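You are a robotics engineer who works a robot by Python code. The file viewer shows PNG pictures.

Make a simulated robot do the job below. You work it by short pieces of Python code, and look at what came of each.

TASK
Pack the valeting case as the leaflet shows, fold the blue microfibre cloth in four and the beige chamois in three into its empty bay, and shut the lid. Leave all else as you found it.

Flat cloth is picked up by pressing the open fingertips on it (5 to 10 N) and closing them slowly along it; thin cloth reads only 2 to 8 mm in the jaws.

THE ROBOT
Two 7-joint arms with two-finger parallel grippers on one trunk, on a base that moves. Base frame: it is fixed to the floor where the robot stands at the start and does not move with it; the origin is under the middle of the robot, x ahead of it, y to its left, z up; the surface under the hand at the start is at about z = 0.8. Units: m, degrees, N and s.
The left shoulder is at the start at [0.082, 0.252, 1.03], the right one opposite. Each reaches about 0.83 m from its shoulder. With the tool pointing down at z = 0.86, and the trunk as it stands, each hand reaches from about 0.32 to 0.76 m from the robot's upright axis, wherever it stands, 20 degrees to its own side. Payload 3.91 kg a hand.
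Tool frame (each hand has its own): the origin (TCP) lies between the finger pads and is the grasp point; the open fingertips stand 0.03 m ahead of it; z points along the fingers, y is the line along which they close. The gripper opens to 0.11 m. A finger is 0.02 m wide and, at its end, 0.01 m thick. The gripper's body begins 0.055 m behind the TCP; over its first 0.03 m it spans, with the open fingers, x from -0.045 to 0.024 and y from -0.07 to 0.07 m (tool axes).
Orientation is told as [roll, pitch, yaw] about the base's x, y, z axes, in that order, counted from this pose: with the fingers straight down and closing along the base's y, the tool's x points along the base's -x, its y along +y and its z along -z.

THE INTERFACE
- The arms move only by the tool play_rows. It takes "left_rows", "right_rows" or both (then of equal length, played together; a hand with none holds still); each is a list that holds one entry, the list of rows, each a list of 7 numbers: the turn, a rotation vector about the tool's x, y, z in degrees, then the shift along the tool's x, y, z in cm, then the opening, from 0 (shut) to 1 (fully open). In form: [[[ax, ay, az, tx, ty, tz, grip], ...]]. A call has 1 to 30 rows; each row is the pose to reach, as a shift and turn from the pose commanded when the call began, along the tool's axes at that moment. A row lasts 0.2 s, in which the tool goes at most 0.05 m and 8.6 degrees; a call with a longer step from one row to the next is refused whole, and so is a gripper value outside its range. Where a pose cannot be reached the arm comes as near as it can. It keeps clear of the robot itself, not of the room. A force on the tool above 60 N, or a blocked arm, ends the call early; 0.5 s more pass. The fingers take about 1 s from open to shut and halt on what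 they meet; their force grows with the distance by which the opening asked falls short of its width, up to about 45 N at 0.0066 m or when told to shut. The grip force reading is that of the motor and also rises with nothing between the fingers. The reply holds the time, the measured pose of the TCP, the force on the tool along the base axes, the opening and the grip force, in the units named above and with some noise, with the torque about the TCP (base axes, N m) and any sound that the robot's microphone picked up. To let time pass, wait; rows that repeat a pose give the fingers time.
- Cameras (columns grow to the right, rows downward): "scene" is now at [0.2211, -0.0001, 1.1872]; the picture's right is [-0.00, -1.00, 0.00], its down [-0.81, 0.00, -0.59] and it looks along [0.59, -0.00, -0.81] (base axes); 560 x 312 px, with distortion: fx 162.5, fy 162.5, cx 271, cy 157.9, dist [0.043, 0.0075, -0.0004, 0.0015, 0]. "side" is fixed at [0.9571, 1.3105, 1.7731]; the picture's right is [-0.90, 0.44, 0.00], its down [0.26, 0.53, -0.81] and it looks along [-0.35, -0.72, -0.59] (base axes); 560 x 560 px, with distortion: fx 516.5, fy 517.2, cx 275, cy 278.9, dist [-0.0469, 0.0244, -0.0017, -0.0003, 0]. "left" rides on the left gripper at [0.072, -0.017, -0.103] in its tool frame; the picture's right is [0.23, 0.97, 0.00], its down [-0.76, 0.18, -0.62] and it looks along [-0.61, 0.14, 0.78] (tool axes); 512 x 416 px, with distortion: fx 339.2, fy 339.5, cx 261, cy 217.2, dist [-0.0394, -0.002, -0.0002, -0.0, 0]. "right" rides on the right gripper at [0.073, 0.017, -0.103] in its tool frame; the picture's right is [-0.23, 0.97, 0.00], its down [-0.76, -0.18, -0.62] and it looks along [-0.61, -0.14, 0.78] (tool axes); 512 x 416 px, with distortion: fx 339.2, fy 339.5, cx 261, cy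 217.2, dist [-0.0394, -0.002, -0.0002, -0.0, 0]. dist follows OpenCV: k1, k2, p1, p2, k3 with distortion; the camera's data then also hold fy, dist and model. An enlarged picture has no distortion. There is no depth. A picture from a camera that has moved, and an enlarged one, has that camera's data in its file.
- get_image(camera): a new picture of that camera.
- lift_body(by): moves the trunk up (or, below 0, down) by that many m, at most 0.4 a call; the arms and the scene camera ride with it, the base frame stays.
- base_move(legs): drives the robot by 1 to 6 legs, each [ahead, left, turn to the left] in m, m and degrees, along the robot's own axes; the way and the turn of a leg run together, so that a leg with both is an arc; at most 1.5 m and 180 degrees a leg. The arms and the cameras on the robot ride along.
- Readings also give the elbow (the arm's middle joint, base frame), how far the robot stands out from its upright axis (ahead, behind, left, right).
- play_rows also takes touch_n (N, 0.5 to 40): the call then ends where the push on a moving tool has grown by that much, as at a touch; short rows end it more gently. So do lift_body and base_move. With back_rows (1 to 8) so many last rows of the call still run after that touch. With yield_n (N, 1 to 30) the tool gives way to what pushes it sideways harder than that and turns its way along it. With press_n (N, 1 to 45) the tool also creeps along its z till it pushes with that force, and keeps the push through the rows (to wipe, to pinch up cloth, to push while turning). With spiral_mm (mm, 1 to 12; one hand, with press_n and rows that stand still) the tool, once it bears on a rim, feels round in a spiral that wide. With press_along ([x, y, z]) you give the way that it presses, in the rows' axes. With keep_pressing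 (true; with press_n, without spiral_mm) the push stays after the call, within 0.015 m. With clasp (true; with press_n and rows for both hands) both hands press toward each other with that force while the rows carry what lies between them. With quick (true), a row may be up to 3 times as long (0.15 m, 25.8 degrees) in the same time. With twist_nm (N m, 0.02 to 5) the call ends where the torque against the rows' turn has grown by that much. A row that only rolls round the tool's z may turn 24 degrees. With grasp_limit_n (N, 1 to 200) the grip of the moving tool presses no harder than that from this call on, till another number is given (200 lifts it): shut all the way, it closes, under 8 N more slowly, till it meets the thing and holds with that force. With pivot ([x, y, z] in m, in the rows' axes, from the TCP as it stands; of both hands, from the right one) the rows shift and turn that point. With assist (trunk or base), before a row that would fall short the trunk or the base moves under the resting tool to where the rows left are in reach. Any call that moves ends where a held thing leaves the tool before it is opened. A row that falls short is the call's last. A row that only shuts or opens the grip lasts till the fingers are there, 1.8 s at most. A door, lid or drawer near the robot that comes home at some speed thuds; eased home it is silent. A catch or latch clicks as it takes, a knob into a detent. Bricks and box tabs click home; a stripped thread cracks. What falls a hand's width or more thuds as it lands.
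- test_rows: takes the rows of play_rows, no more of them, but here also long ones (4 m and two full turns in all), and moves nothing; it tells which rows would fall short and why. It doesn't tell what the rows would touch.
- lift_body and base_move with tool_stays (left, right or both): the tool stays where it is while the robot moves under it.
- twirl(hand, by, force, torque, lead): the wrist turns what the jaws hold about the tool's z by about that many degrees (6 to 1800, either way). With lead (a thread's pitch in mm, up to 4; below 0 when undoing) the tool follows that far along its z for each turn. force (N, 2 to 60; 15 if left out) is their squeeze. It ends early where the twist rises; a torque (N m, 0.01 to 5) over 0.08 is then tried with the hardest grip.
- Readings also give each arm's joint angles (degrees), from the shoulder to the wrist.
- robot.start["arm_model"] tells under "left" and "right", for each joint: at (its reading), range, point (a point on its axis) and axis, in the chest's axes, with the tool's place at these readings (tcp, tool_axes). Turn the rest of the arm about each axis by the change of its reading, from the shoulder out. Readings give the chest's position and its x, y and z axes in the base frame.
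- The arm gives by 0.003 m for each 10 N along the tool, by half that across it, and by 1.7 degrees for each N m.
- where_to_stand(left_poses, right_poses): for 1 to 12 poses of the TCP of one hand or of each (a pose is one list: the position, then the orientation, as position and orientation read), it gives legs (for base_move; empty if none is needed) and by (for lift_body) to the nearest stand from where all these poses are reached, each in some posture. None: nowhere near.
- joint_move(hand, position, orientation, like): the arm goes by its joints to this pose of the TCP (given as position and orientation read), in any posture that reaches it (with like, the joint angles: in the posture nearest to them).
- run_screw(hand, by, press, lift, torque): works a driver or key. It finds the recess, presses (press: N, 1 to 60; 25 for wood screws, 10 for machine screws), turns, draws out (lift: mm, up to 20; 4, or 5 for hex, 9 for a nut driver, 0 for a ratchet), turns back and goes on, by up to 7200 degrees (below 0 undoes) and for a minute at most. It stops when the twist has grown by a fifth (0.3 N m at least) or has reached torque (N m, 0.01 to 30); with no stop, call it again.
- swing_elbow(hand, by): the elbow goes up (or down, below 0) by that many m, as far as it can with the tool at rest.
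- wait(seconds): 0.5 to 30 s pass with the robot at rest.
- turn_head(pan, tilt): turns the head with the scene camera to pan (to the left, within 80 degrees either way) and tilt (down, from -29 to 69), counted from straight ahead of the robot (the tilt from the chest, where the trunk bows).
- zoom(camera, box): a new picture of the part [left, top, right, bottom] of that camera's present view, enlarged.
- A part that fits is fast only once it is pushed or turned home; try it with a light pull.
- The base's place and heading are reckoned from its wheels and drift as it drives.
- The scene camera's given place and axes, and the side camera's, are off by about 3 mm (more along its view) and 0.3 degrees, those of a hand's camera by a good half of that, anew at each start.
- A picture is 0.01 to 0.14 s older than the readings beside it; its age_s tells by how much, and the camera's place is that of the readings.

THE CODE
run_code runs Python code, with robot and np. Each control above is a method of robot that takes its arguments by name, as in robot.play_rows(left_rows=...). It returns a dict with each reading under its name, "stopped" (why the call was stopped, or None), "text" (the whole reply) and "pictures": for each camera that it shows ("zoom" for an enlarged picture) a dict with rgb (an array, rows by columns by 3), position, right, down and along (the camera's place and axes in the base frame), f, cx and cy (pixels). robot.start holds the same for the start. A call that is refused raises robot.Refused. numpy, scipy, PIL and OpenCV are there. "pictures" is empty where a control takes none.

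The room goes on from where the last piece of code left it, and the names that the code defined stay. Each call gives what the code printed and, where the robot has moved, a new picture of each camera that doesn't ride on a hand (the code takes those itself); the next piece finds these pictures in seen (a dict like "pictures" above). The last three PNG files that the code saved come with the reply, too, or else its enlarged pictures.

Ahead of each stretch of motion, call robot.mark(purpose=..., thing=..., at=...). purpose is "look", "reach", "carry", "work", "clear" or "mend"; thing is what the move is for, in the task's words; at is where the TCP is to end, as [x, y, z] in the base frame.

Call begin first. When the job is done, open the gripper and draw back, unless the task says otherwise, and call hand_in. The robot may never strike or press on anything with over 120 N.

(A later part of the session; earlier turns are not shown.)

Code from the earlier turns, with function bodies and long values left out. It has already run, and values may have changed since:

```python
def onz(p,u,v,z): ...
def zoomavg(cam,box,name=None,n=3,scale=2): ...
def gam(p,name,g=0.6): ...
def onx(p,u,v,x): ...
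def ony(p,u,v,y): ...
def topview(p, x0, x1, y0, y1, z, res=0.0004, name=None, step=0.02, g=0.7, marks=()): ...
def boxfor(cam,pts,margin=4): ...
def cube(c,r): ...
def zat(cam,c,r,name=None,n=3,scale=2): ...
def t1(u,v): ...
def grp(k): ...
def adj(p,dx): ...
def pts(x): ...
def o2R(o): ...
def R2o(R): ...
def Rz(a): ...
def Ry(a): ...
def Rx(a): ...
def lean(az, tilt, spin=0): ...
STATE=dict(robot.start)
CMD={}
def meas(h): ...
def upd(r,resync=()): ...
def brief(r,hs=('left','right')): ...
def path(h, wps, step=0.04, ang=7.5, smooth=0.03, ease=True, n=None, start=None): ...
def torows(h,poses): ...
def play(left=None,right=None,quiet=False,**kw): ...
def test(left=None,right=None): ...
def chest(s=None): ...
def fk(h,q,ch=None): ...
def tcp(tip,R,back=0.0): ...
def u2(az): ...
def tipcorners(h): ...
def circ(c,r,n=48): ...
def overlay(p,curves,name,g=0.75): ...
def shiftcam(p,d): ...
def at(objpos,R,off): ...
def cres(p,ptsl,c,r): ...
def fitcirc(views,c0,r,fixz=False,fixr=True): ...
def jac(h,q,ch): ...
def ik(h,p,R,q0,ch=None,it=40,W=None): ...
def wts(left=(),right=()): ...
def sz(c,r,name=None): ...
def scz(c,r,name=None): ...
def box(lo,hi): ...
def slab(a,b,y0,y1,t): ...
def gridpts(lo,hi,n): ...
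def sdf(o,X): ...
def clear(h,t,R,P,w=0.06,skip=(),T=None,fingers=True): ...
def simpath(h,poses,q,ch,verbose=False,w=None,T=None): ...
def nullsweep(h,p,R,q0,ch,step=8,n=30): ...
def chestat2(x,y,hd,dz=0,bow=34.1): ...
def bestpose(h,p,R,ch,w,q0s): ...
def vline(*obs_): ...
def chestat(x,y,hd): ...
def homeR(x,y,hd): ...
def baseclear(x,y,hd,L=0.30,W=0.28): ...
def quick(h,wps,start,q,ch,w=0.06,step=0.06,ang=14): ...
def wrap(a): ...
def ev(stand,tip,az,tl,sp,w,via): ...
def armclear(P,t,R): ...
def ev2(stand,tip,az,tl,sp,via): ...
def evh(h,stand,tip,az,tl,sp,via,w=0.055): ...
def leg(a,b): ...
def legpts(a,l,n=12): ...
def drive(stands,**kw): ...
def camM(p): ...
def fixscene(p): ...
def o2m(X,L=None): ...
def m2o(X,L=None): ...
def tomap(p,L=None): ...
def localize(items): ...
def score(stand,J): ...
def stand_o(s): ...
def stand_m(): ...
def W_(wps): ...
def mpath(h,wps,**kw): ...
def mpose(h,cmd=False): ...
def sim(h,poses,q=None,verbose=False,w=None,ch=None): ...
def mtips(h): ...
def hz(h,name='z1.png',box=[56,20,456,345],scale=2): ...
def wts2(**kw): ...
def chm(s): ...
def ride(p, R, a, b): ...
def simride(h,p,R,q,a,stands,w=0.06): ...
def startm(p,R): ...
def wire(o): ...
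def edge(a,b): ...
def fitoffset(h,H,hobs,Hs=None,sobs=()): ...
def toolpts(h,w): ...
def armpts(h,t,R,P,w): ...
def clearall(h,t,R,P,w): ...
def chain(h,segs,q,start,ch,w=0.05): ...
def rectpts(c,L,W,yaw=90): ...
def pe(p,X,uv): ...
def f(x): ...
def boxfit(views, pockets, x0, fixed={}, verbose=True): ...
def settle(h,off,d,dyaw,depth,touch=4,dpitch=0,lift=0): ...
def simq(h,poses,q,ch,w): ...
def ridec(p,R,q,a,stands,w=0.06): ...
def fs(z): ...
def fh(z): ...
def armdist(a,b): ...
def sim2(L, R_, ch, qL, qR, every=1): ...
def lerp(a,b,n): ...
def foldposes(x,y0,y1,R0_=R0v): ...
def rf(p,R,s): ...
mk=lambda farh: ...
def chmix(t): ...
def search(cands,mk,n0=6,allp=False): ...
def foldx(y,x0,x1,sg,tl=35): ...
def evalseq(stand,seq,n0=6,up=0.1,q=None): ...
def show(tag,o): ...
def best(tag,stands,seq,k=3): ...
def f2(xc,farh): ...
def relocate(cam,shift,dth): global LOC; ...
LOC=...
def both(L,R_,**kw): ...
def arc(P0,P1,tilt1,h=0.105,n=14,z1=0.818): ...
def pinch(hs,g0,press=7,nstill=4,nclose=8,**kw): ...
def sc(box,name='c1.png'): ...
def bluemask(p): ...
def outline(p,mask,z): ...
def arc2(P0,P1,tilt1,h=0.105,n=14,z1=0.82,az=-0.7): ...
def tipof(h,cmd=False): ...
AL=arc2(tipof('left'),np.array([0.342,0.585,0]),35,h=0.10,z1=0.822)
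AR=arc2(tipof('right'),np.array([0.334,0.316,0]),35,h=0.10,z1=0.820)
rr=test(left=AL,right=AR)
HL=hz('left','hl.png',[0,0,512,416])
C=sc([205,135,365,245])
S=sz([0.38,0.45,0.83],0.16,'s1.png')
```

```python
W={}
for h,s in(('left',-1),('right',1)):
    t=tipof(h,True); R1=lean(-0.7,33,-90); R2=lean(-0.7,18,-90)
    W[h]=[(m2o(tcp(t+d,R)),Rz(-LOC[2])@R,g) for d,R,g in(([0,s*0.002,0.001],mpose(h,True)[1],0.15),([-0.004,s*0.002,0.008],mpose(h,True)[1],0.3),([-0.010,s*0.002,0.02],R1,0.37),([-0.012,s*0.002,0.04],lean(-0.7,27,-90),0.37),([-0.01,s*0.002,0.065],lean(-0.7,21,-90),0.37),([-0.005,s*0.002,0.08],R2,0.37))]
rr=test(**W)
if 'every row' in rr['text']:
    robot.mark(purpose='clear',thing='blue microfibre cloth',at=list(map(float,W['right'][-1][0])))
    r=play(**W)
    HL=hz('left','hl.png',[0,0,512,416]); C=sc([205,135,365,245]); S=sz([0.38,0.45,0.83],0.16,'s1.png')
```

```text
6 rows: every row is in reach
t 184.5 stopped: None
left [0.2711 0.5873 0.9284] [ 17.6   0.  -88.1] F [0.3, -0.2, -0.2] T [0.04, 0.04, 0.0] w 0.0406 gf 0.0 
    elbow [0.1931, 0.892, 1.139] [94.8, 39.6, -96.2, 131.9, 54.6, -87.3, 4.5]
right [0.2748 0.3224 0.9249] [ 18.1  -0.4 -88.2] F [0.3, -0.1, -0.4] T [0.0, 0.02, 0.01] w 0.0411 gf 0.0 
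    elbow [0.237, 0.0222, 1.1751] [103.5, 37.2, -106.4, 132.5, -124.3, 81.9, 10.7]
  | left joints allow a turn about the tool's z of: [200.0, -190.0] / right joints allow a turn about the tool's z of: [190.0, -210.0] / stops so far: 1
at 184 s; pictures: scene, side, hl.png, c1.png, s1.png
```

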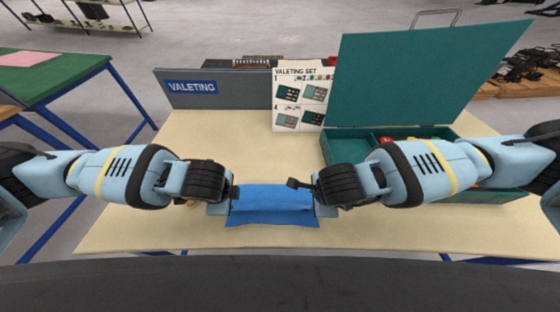

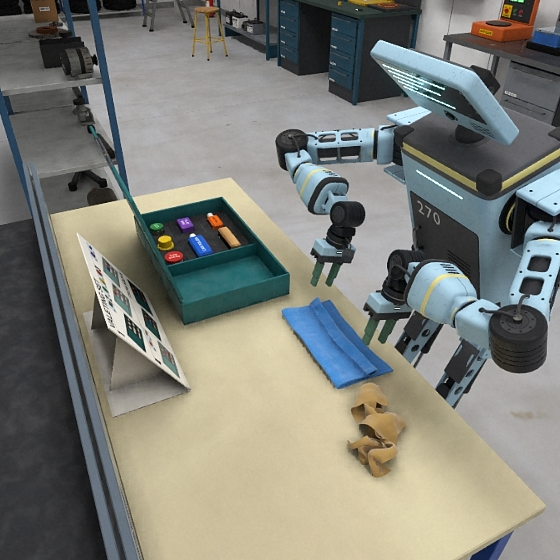

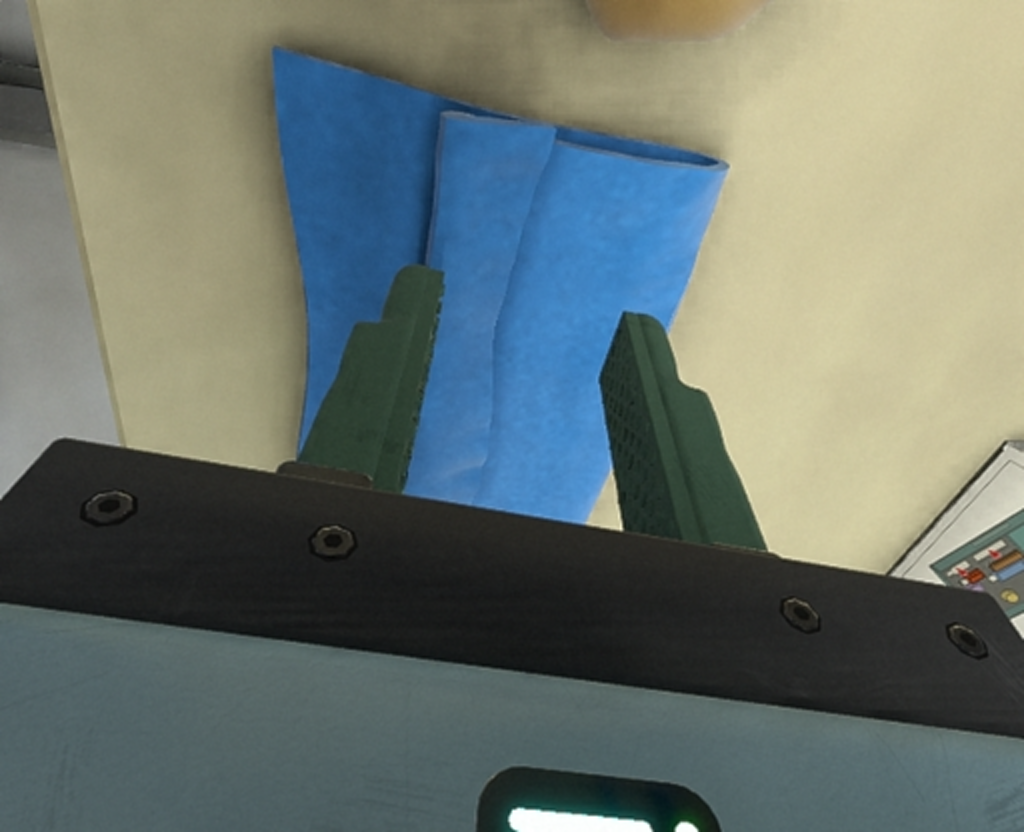

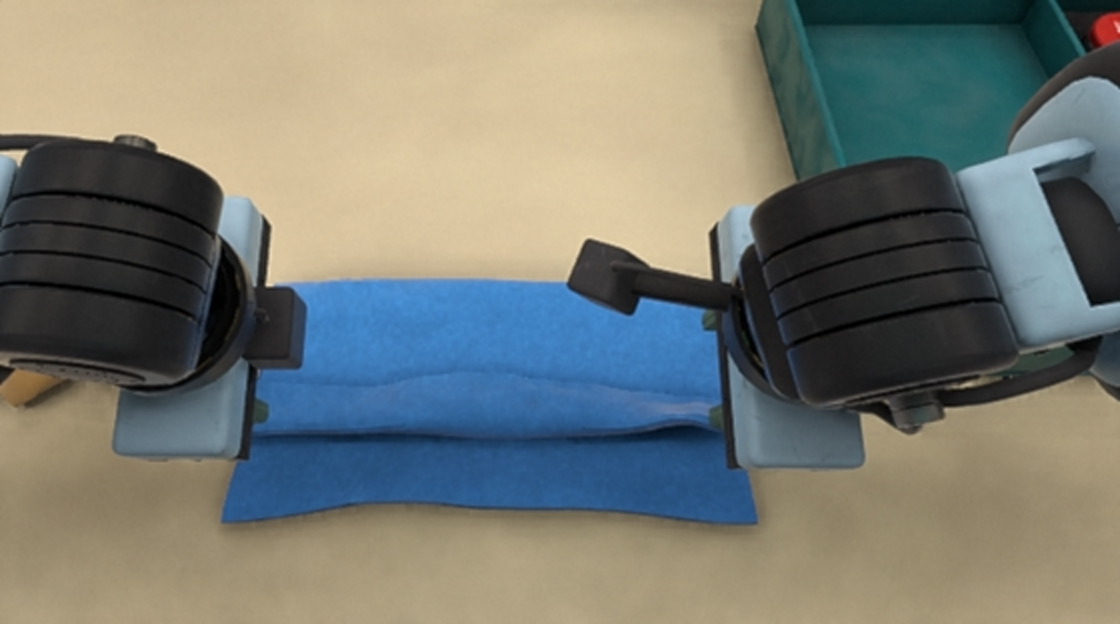

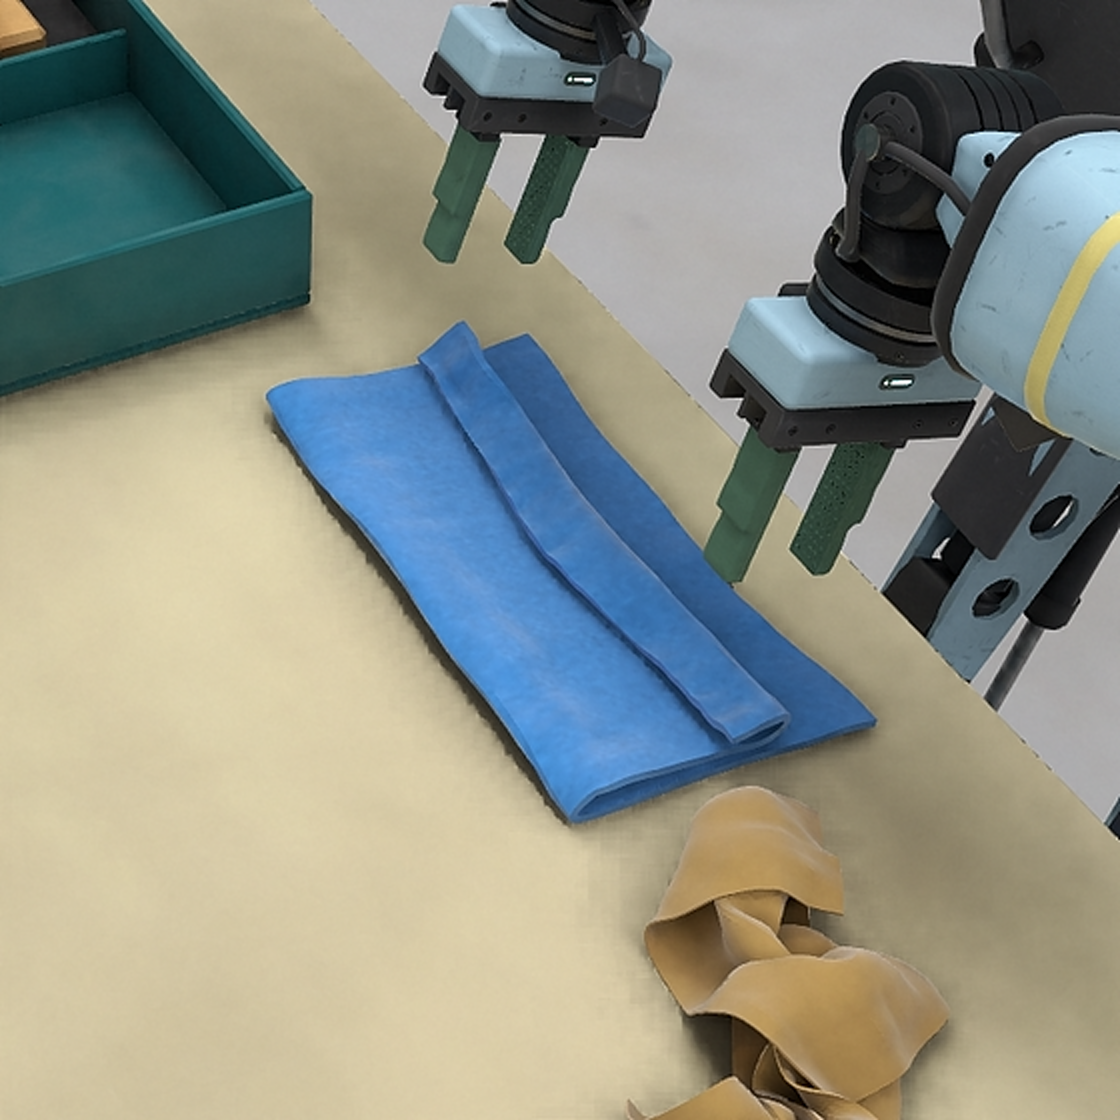

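```python
RC=lean(-0.7,0,0)
print([np.round(onz(S,*uv,0.81),4).tolist() for uv in[(420,357),(545,555),(730,741)]],[np.round(onz(C,*uv,0.812),4).tolist() for uv in[(280,436),(480,436),(690,428)]])
TL=np.array([0.397,0.540,0.807]); TR=np.array([0.390,0.346,0.805])
pl,pr=both([(tcp(TL,RC,0.045),RC,0.77),(tcp(TL,RC,0.012),RC,0.77)],[(tcp(TR,RC,0.045),RC,0.77),(tcp(TR,RC,0.012),RC,0.77)],ang=8)
ql=sim('left',pl); qr=sim('right',pr)
sl=mpath('left',[(tcp(TL,RC),),(tcp(TL-[0.115,0,0],RC),)],n=5,start=pl[-1][:2]); sr=mpath('right',[(tcp(TR,RC),),(tcp(TR-[0.115,0,0],RC),)],n=5,start=pr[-1][:2])
sl=[(p,R,0.77) for p,R,g in sl]; sr=[(p,R,0.77) for p,R,g in sr]
show('',sim2(pl+sl,pr+sr,chest(),STATE['left_joint angles'],STATE['right_joint angles']))
rr=test(left=pl+sl,right=pr+sr)
```

```text
[[0.3475, 0.2871, 0.81], [0.3679, 0.452, 0.81], [0.3562, 0.5975, 0.81]] [[0.3318, 0.5825, 0.812], [0.3307, 0.4569, 0.812], [0.3348, 0.3244, 0.812]]
sim 14 rows: clear ((0.103, 'housing', 'table'), 13) joint margin (13, 4, 0) err 0.0001 max dq 6 end q [ 79.  26. -81.  98.  63. -89.  70.]
sim 14 rows: clear ((0.079, 'finger', 'wall_near'), 9) joint margin (12, 4, 0) err 0.0004 max dq 9 end q [ 105.   25. -116.  100.  -98.   64. -102.]
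 0.0004 (12, 'right', 4, 0) (0.075, 'housing', 'cam', 5) [73, 30, -86, 119, 56, -92, 87] [103, 27, -120, 121, -112, 65, -80]
19 rows: every row is in reach
at 184 s; pictures: scene, side
```

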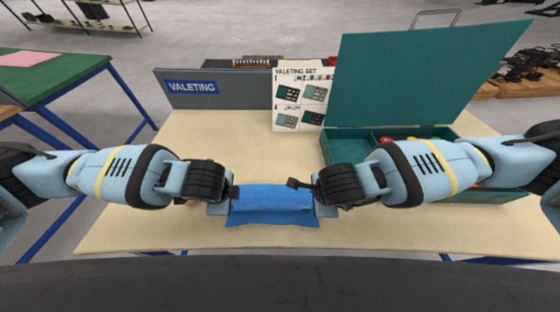

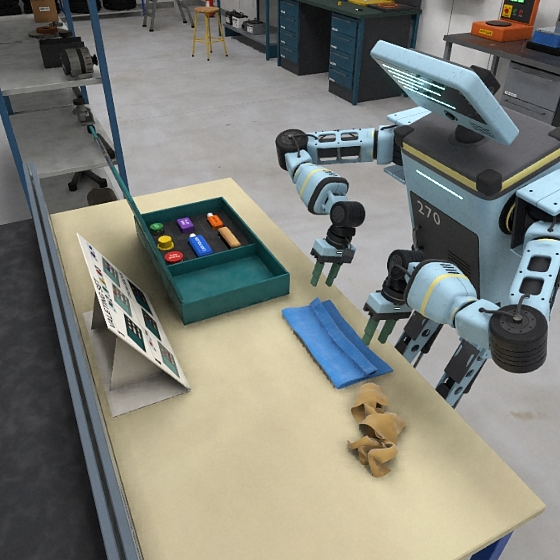

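```python
robot.mark(purpose='mend',thing='blue microfibre cloth',at=list(map(float,sr[-1][0])))
pl,pr=both([(tcp(TL,RC,0.04),RC,0.77),(tcp(TL,RC,0.005),RC,0.77)],[(tcp(TR,RC,0.04),RC,0.77),(tcp(TR,RC,0.004),RC,0.77)],ang=8)
r=play(left=pl,right=pr)
r=play(**{h:[(CMD[h][0],CMD[h][1],0.77)]*5 for h in('left','right')},press_n=2.5)
print(tipof('left'),tipof('right'))
HL=hz('left','hl.png',[0,0,512,416]); HR=hz('right','hr.png',[0,0,512,416]); S=sz([0.38,0.45,0.83],0.16,'s1.png')
```

```text
t 188.0 stopped: None
left [0.3418 0.5475 0.8392] [-0.2  0.6  1.7] F [-0.1, 0.1, 0.0] T [0.02, -0.03, -0.01] w 0.0828 gf 0.0 
    elbow [0.2021, 0.821, 1.0561] [78.8, 25.8, -82.2, 96.6, 63.6, -87.5, 69.3]
right [0.3438 0.3525 0.8353] [-0.4 -0.2  1.8] F [0.4, -0.5, 1.3] T [0.02, 0.03, 0.0] w 0.0828 gf 0.1 
    elbow [0.267, 0.091, 1.1671] [103.6, 24.0, -115.8, 98.7, -99.7, 63.7, -101.7]
  | left joints allow a turn about the tool's z of: [250.0, -130.0] / right joints allow a turn about the tool's z of: [280.0, -70.0] / stops so far: 1
t 189.9 stopped: None
left [0.3417 0.5474 0.8362] [0.  0.4 1.7] F [0.2, -0.3, 2.4] T [0.06, 0.0, -0.01] w 0.0828 gf 0.8 
    elbow [0.2019, 0.8201, 1.0548] [78.6, 25.6, -82.4, 96.4, 63.2, -87.4, 69.3]
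right [0.3437 0.3527 0.8347] [-0.6 -0.2  1.8] F [0.3, -0.2, 1.7] T [0.01, -0.01, 0.0] w 0.0829 gf 0.0 
    elbow [0.267, 0.091, 1.1671] [103.6, 23.8, -115.9, 98.6, -99.8, 63.8, -101.7]
  | left joints allow a turn about the tool's z of: [250.0, -130.0] / right joints allow a turn about the tool's z of: [280.0, -70.0] / stops so far: 1
[0.3966 0.5412 0.8062] [0.3897 0.3463 0.8047]
at 190 s; pictures: scene, side, hl.png, hr.png, s1.png
```

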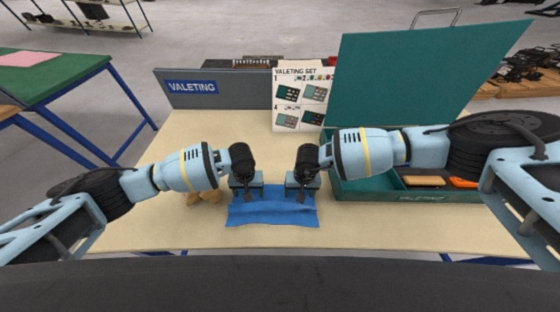

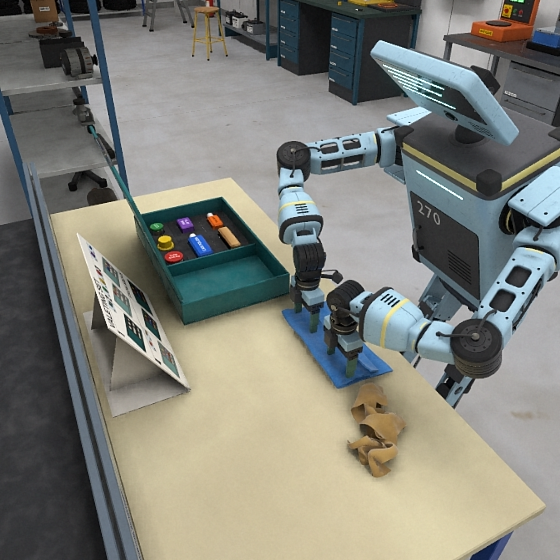

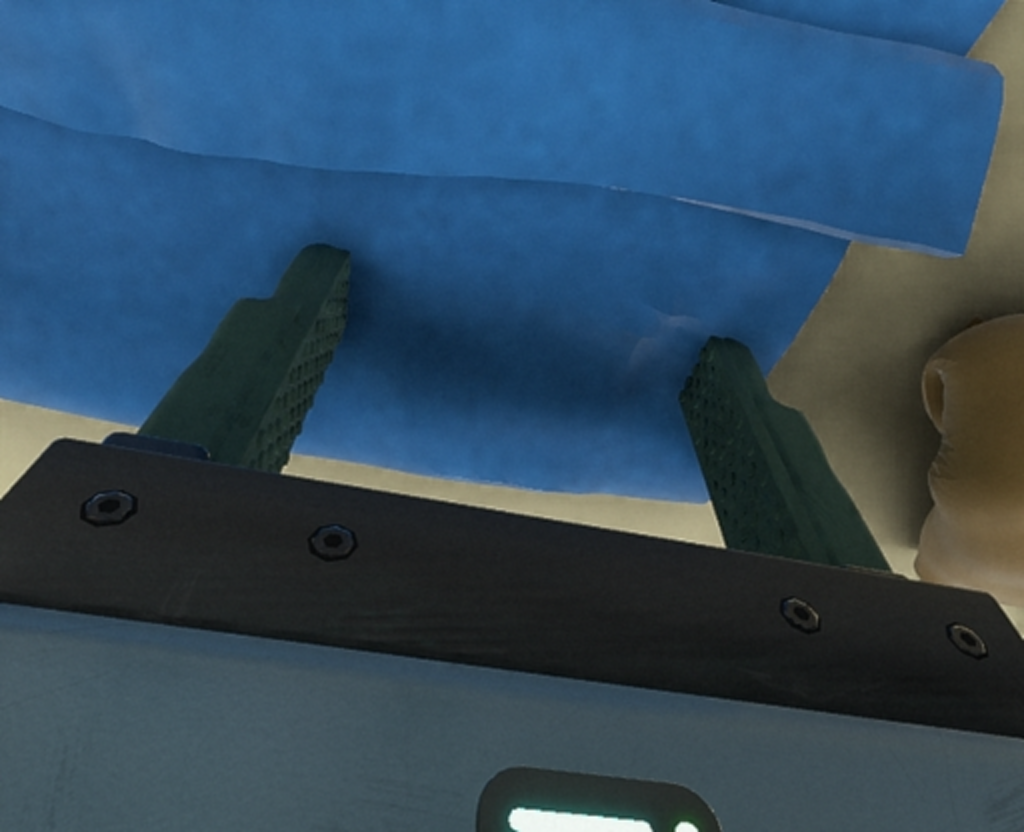

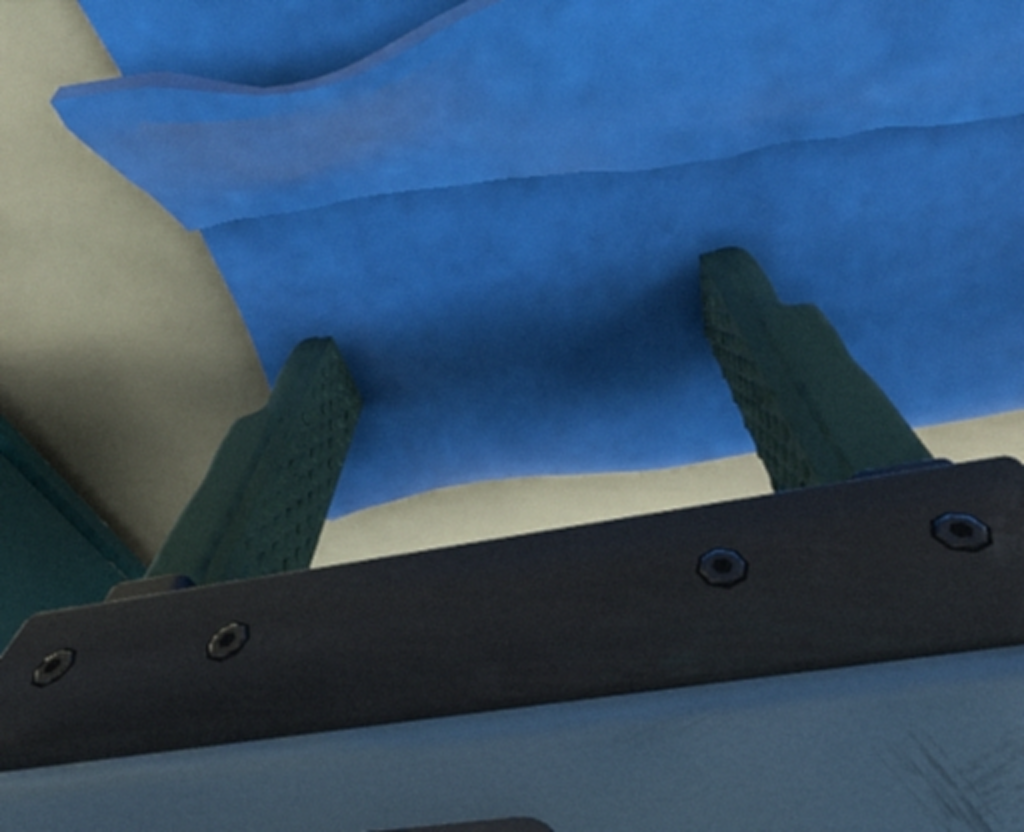

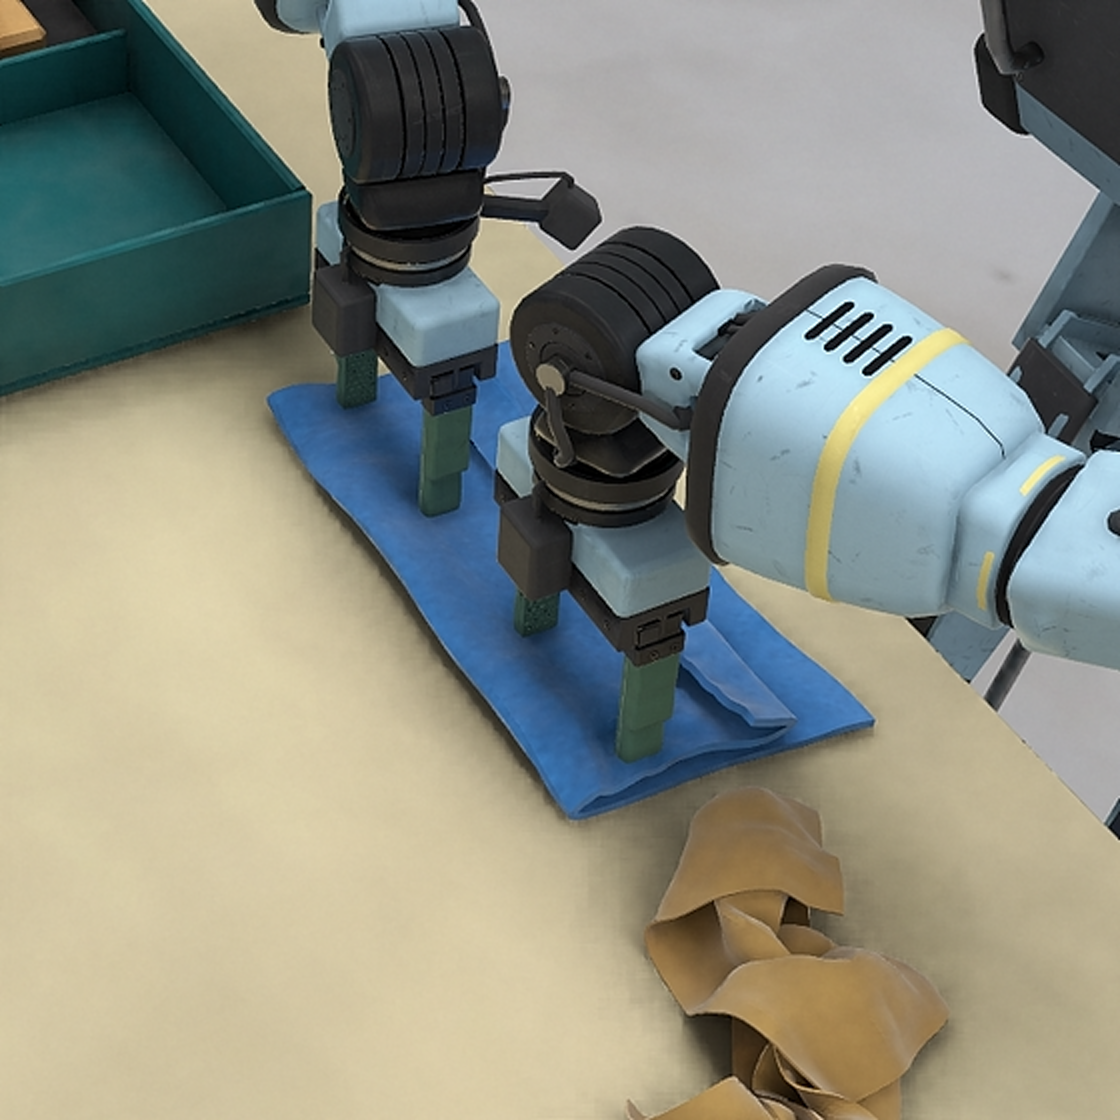

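```python
TL0=tipof('left'); TR0=tipof('right')
def strk(T0,xs,dz): return [(m2o(tcp(T0+[x,0,dz],RC)),Rz(-LOC[2])@RC,0.77) for x in xs]
xs=[0,-0.006,-0.016,-0.026,-0.036,-0.046]
r=play(left=strk(TL0,xs,0.0035),right=strk(TR0,xs,0.0035))
print(tipof('left'),tipof('right'))
HL=hz('left','hl.png',[0,0,512,416]); HR=hz('right','hr.png',[0,0,512,416]); S=sz([0.38,0.45,0.83],0.16,'s1.png')
```

```text
t 191.6 stopped: None
left [0.2956 0.5451 0.8395] [-0.1 -0.3  2.2] F [0.2, 0.3, -0.1] T [0.0, 0.02, 0.0] w 0.0828 gf 0.1 
    elbow [0.1889, 0.8349, 1.0461] [76.2, 28.4, -83.0, 106.9, 60.2, -89.5, 77.1]
right [0.2982 0.3495 0.8377] [0.2 0.  1.8] F [0.2, -0.2, 0.2] T [0.02, 0.03, 0.0] w 0.0858 gf 0.0 
    elbow [0.2619, 0.0759, 1.1681] [103.7, 26.6, -116.8, 108.7, -104.5, 64.1, -93.4]
  | left joints allow a turn about the tool's z of: [260.0, -120.0] / right joints allow a turn about the tool's z of: [300.0, -80.0] / stops so far: 1
[0.3508 0.541  0.8095] [0.344  0.3457 0.8077]
at 192 s; pictures: scene, side, hl.png, hr.png, s1.png
```

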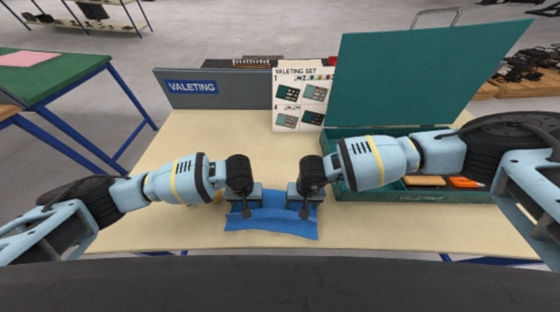

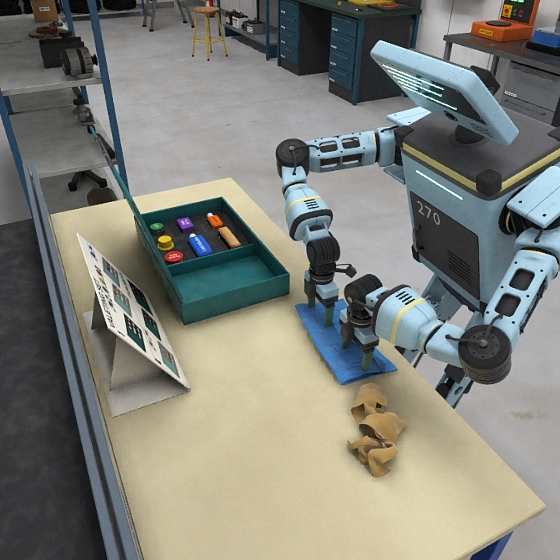

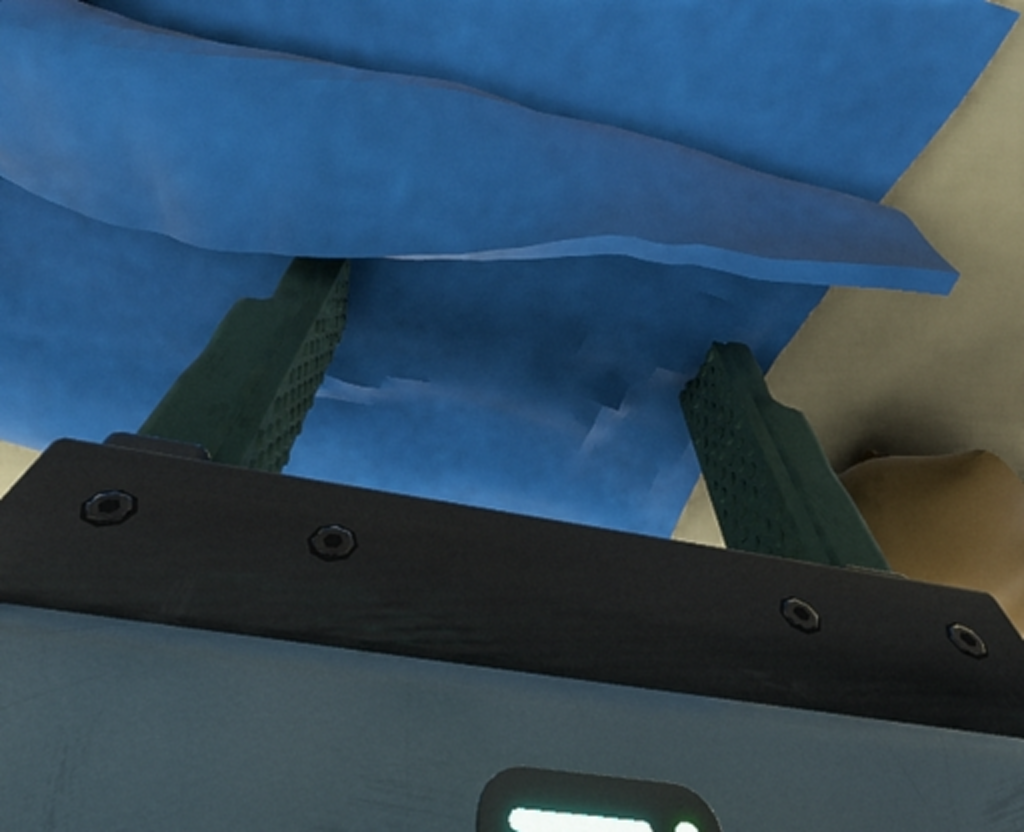

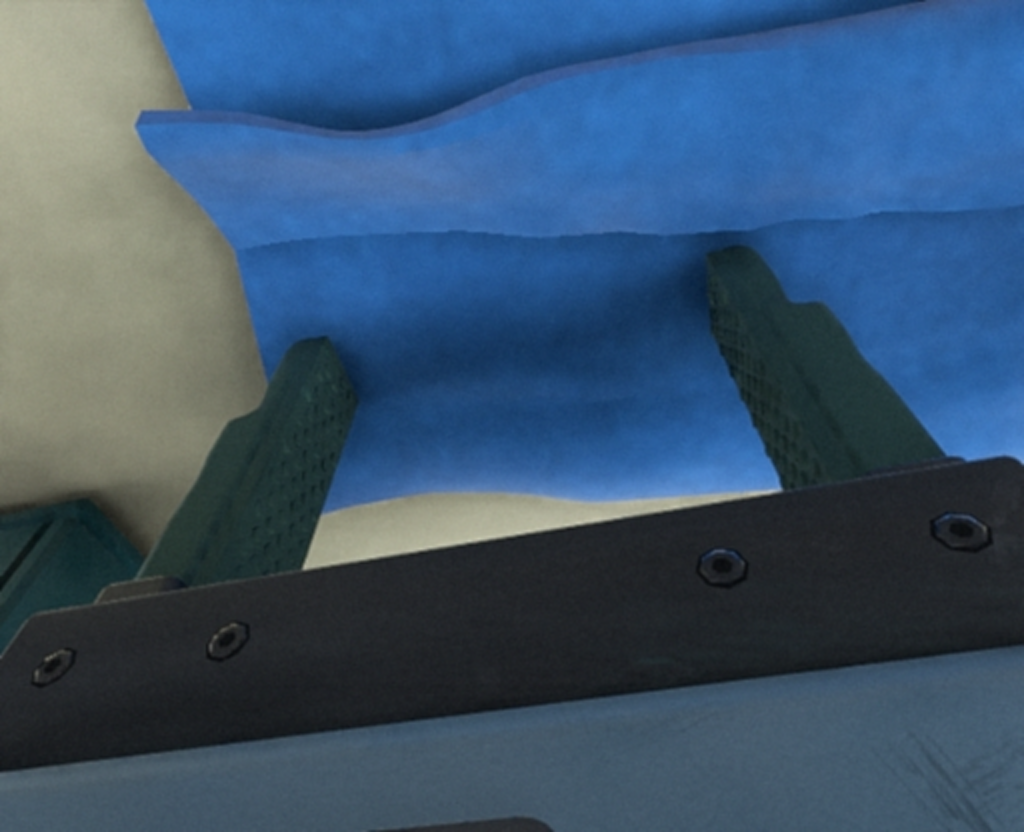

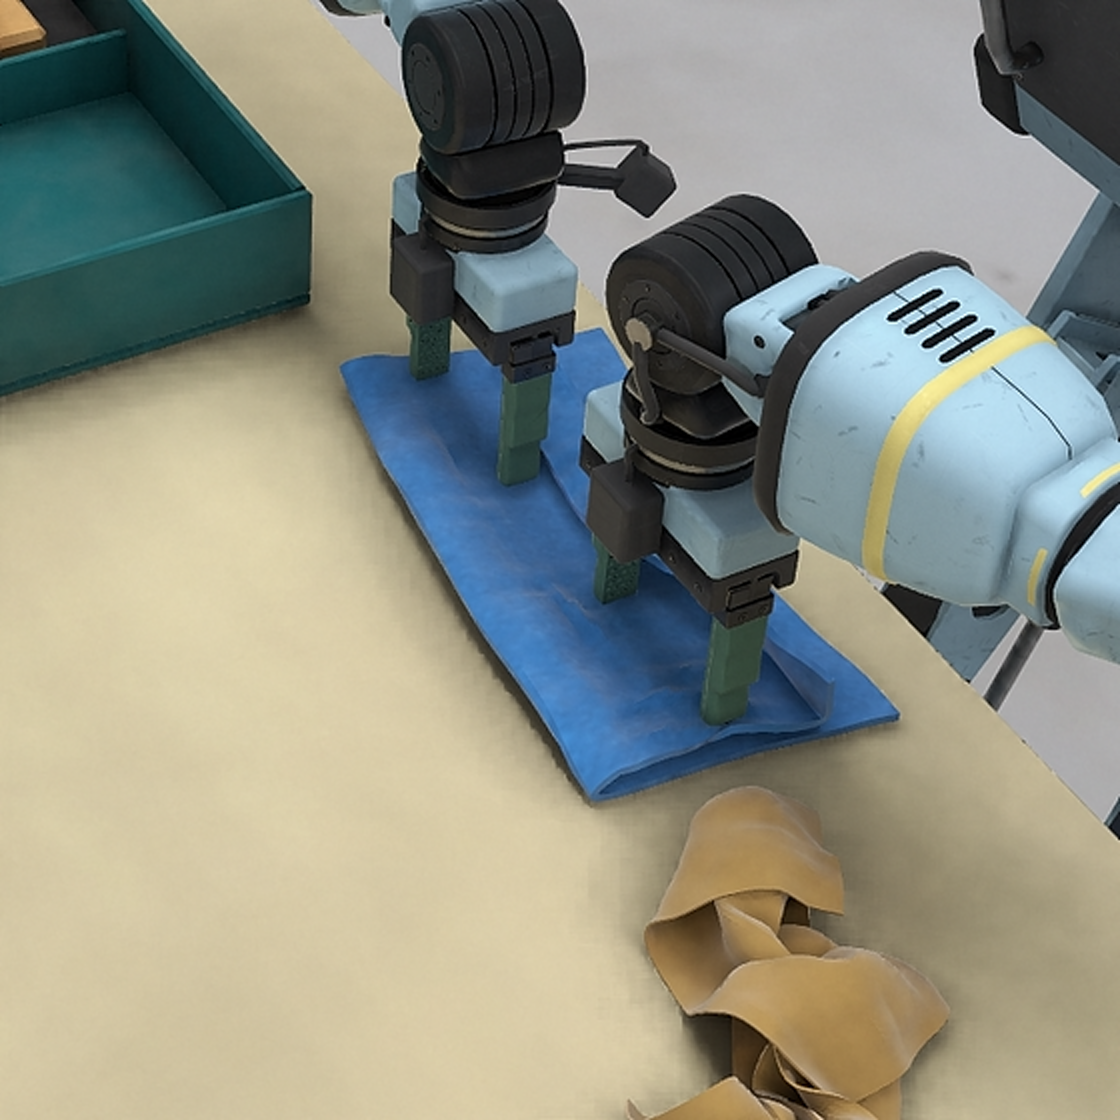

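```python
TL1=tipof('left'); TR1=tipof('right')
xs=[0,-0.004,-0.012,-0.021,-0.03]
r=play(left=strk(TL1,xs,0.0045),right=strk(TR1,xs,0.005))
print(tipof('left'),tipof('right'))
HL=hz('left','hl.png',[0,0,512,416]); HR=hz('right','hr.png',[0,0,512,416]); S=sz([0.34,0.45,0.83],0.16,'s1.png')
```

```text
t 193.2 stopped: None
left [0.2657 0.5437 0.8434] [-0.1 -0.3  2.2] F [-0.1, 0.1, -0.5] T [0.0, -0.02, 0.0] w 0.0858 gf 0.1 
    elbow [0.183, 0.841, 1.041] [74.8, 29.6, -83.4, 113.0, 58.8, -91.3, 81.5]
right [0.2686 0.348  0.842 ] [0.3 0.  1.8] F [0.0, -0.4, -0.1] T [0.04, 0.0, 0.0] w 0.0828 gf 0.0 
    elbow [0.2591, 0.07, 1.1681] [103.7, 27.7, -117.3, 114.9, -107.5, 65.2, -87.8]
  | left joints allow a turn about the tool's z of: [270.0, -110.0] / right joints allow a turn about the tool's z of: [290.0, -90.0] / stops so far: 1
[0.3209 0.541  0.8134] [0.3144 0.3456 0.812 ]
at 193 s; pictures: scene, side, hl.png, hr.png, s1.png
```

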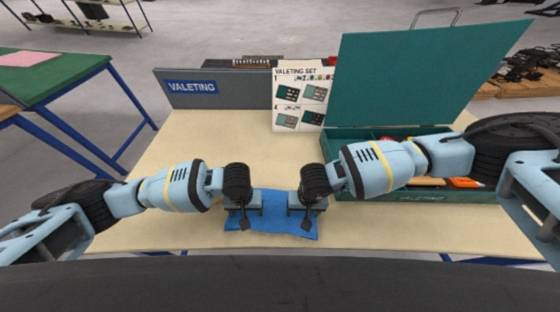

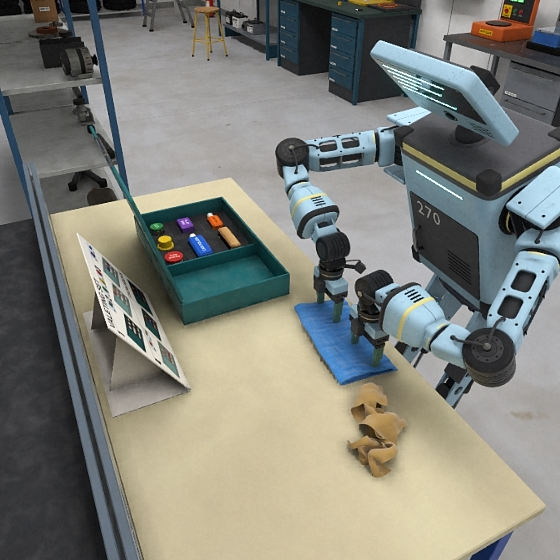

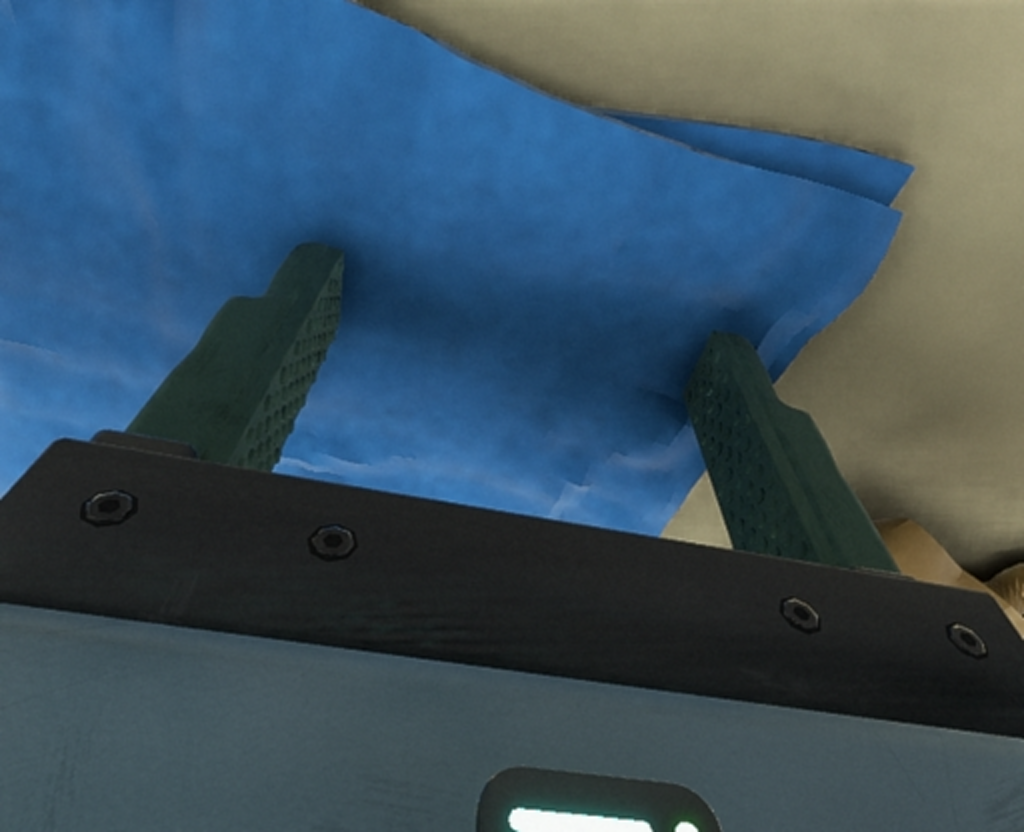

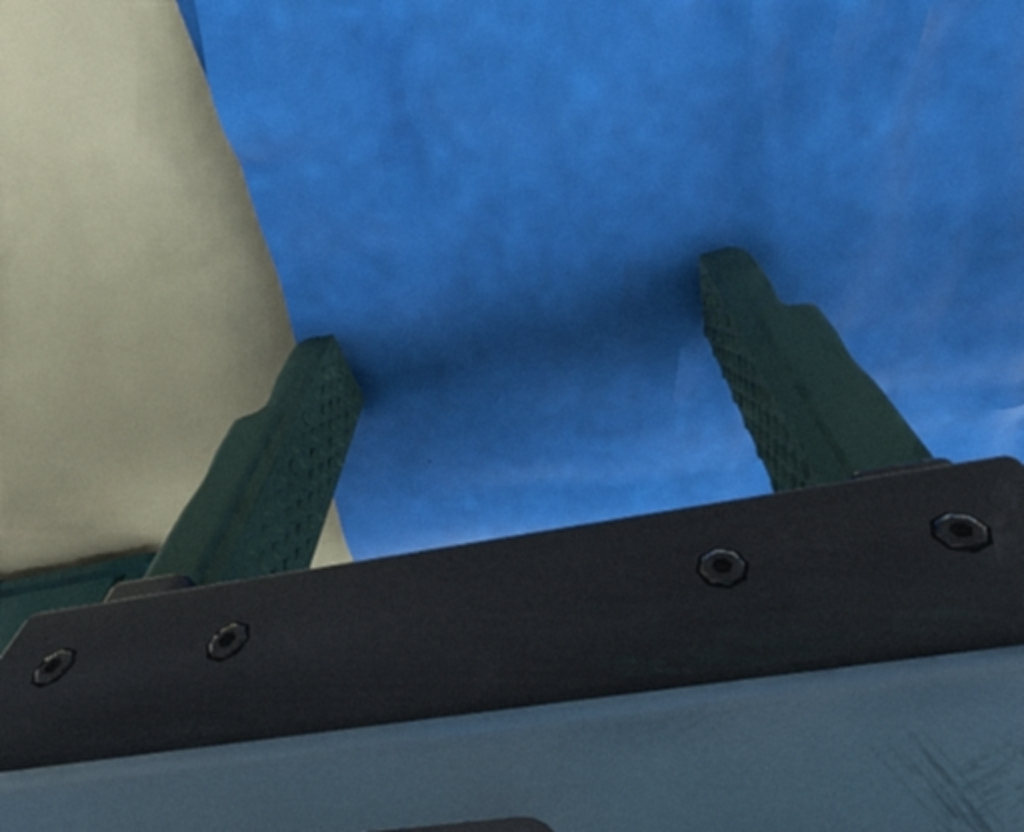

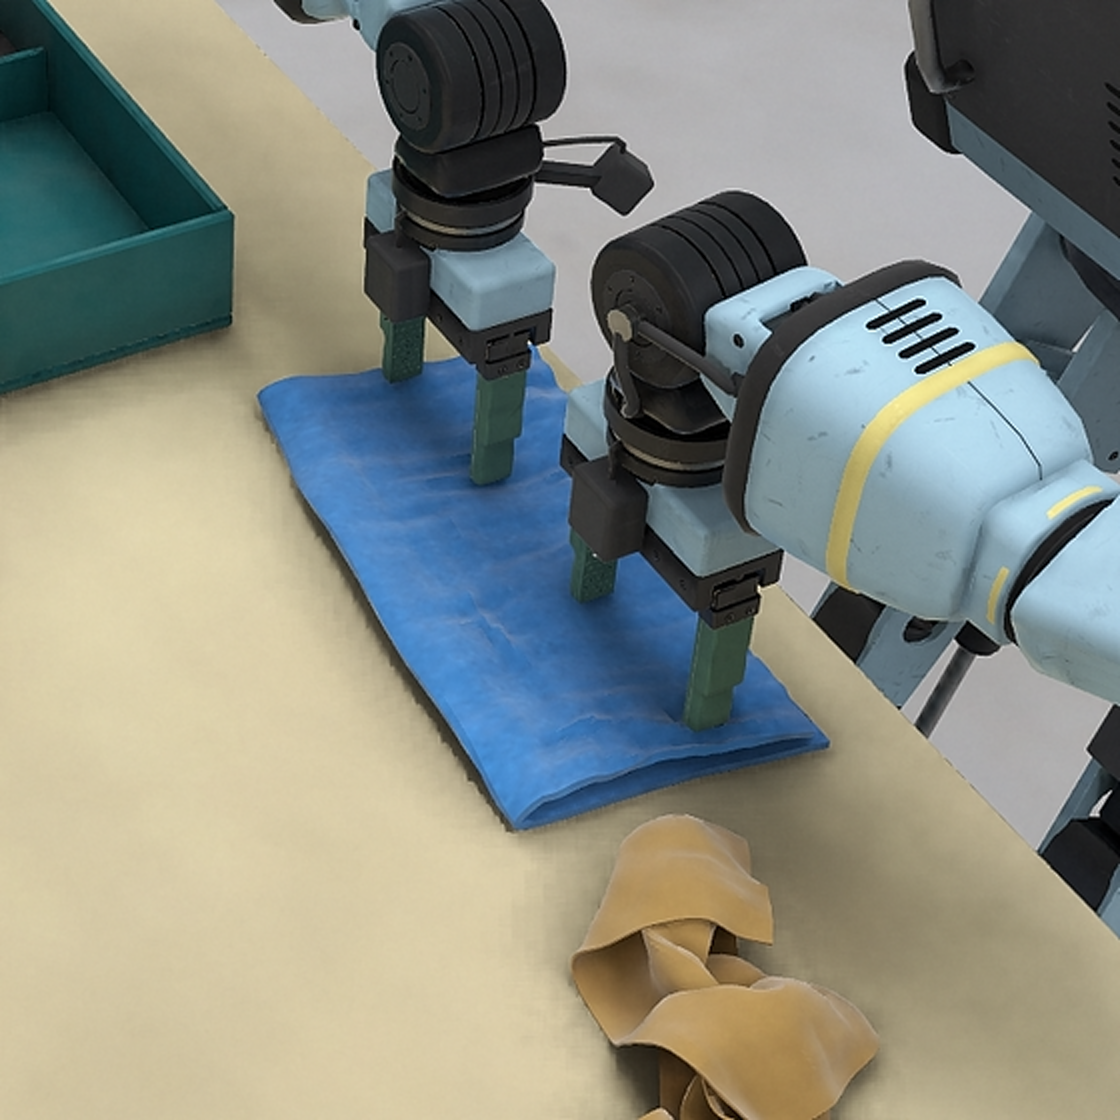

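```python
C=sc([205,160,345,255])
print([np.round(onz(S,*uv,z),4).tolist() for uv,z in[((258,400),0.807),((513,826),0.806),((829,744),0.804),((812,738),0.808)]])
topview(C,0.2,0.48,0.24,0.66,0.806,0.0005,'t2.png');
```

```text
[[0.3952, 0.2793, 0.807], [0.4318, 0.5954, 0.806], [0.2724, 0.6152, 0.804], [0.28, 0.6116, 0.808]]
at 193 s; pictures: c1.png, t2.png
```

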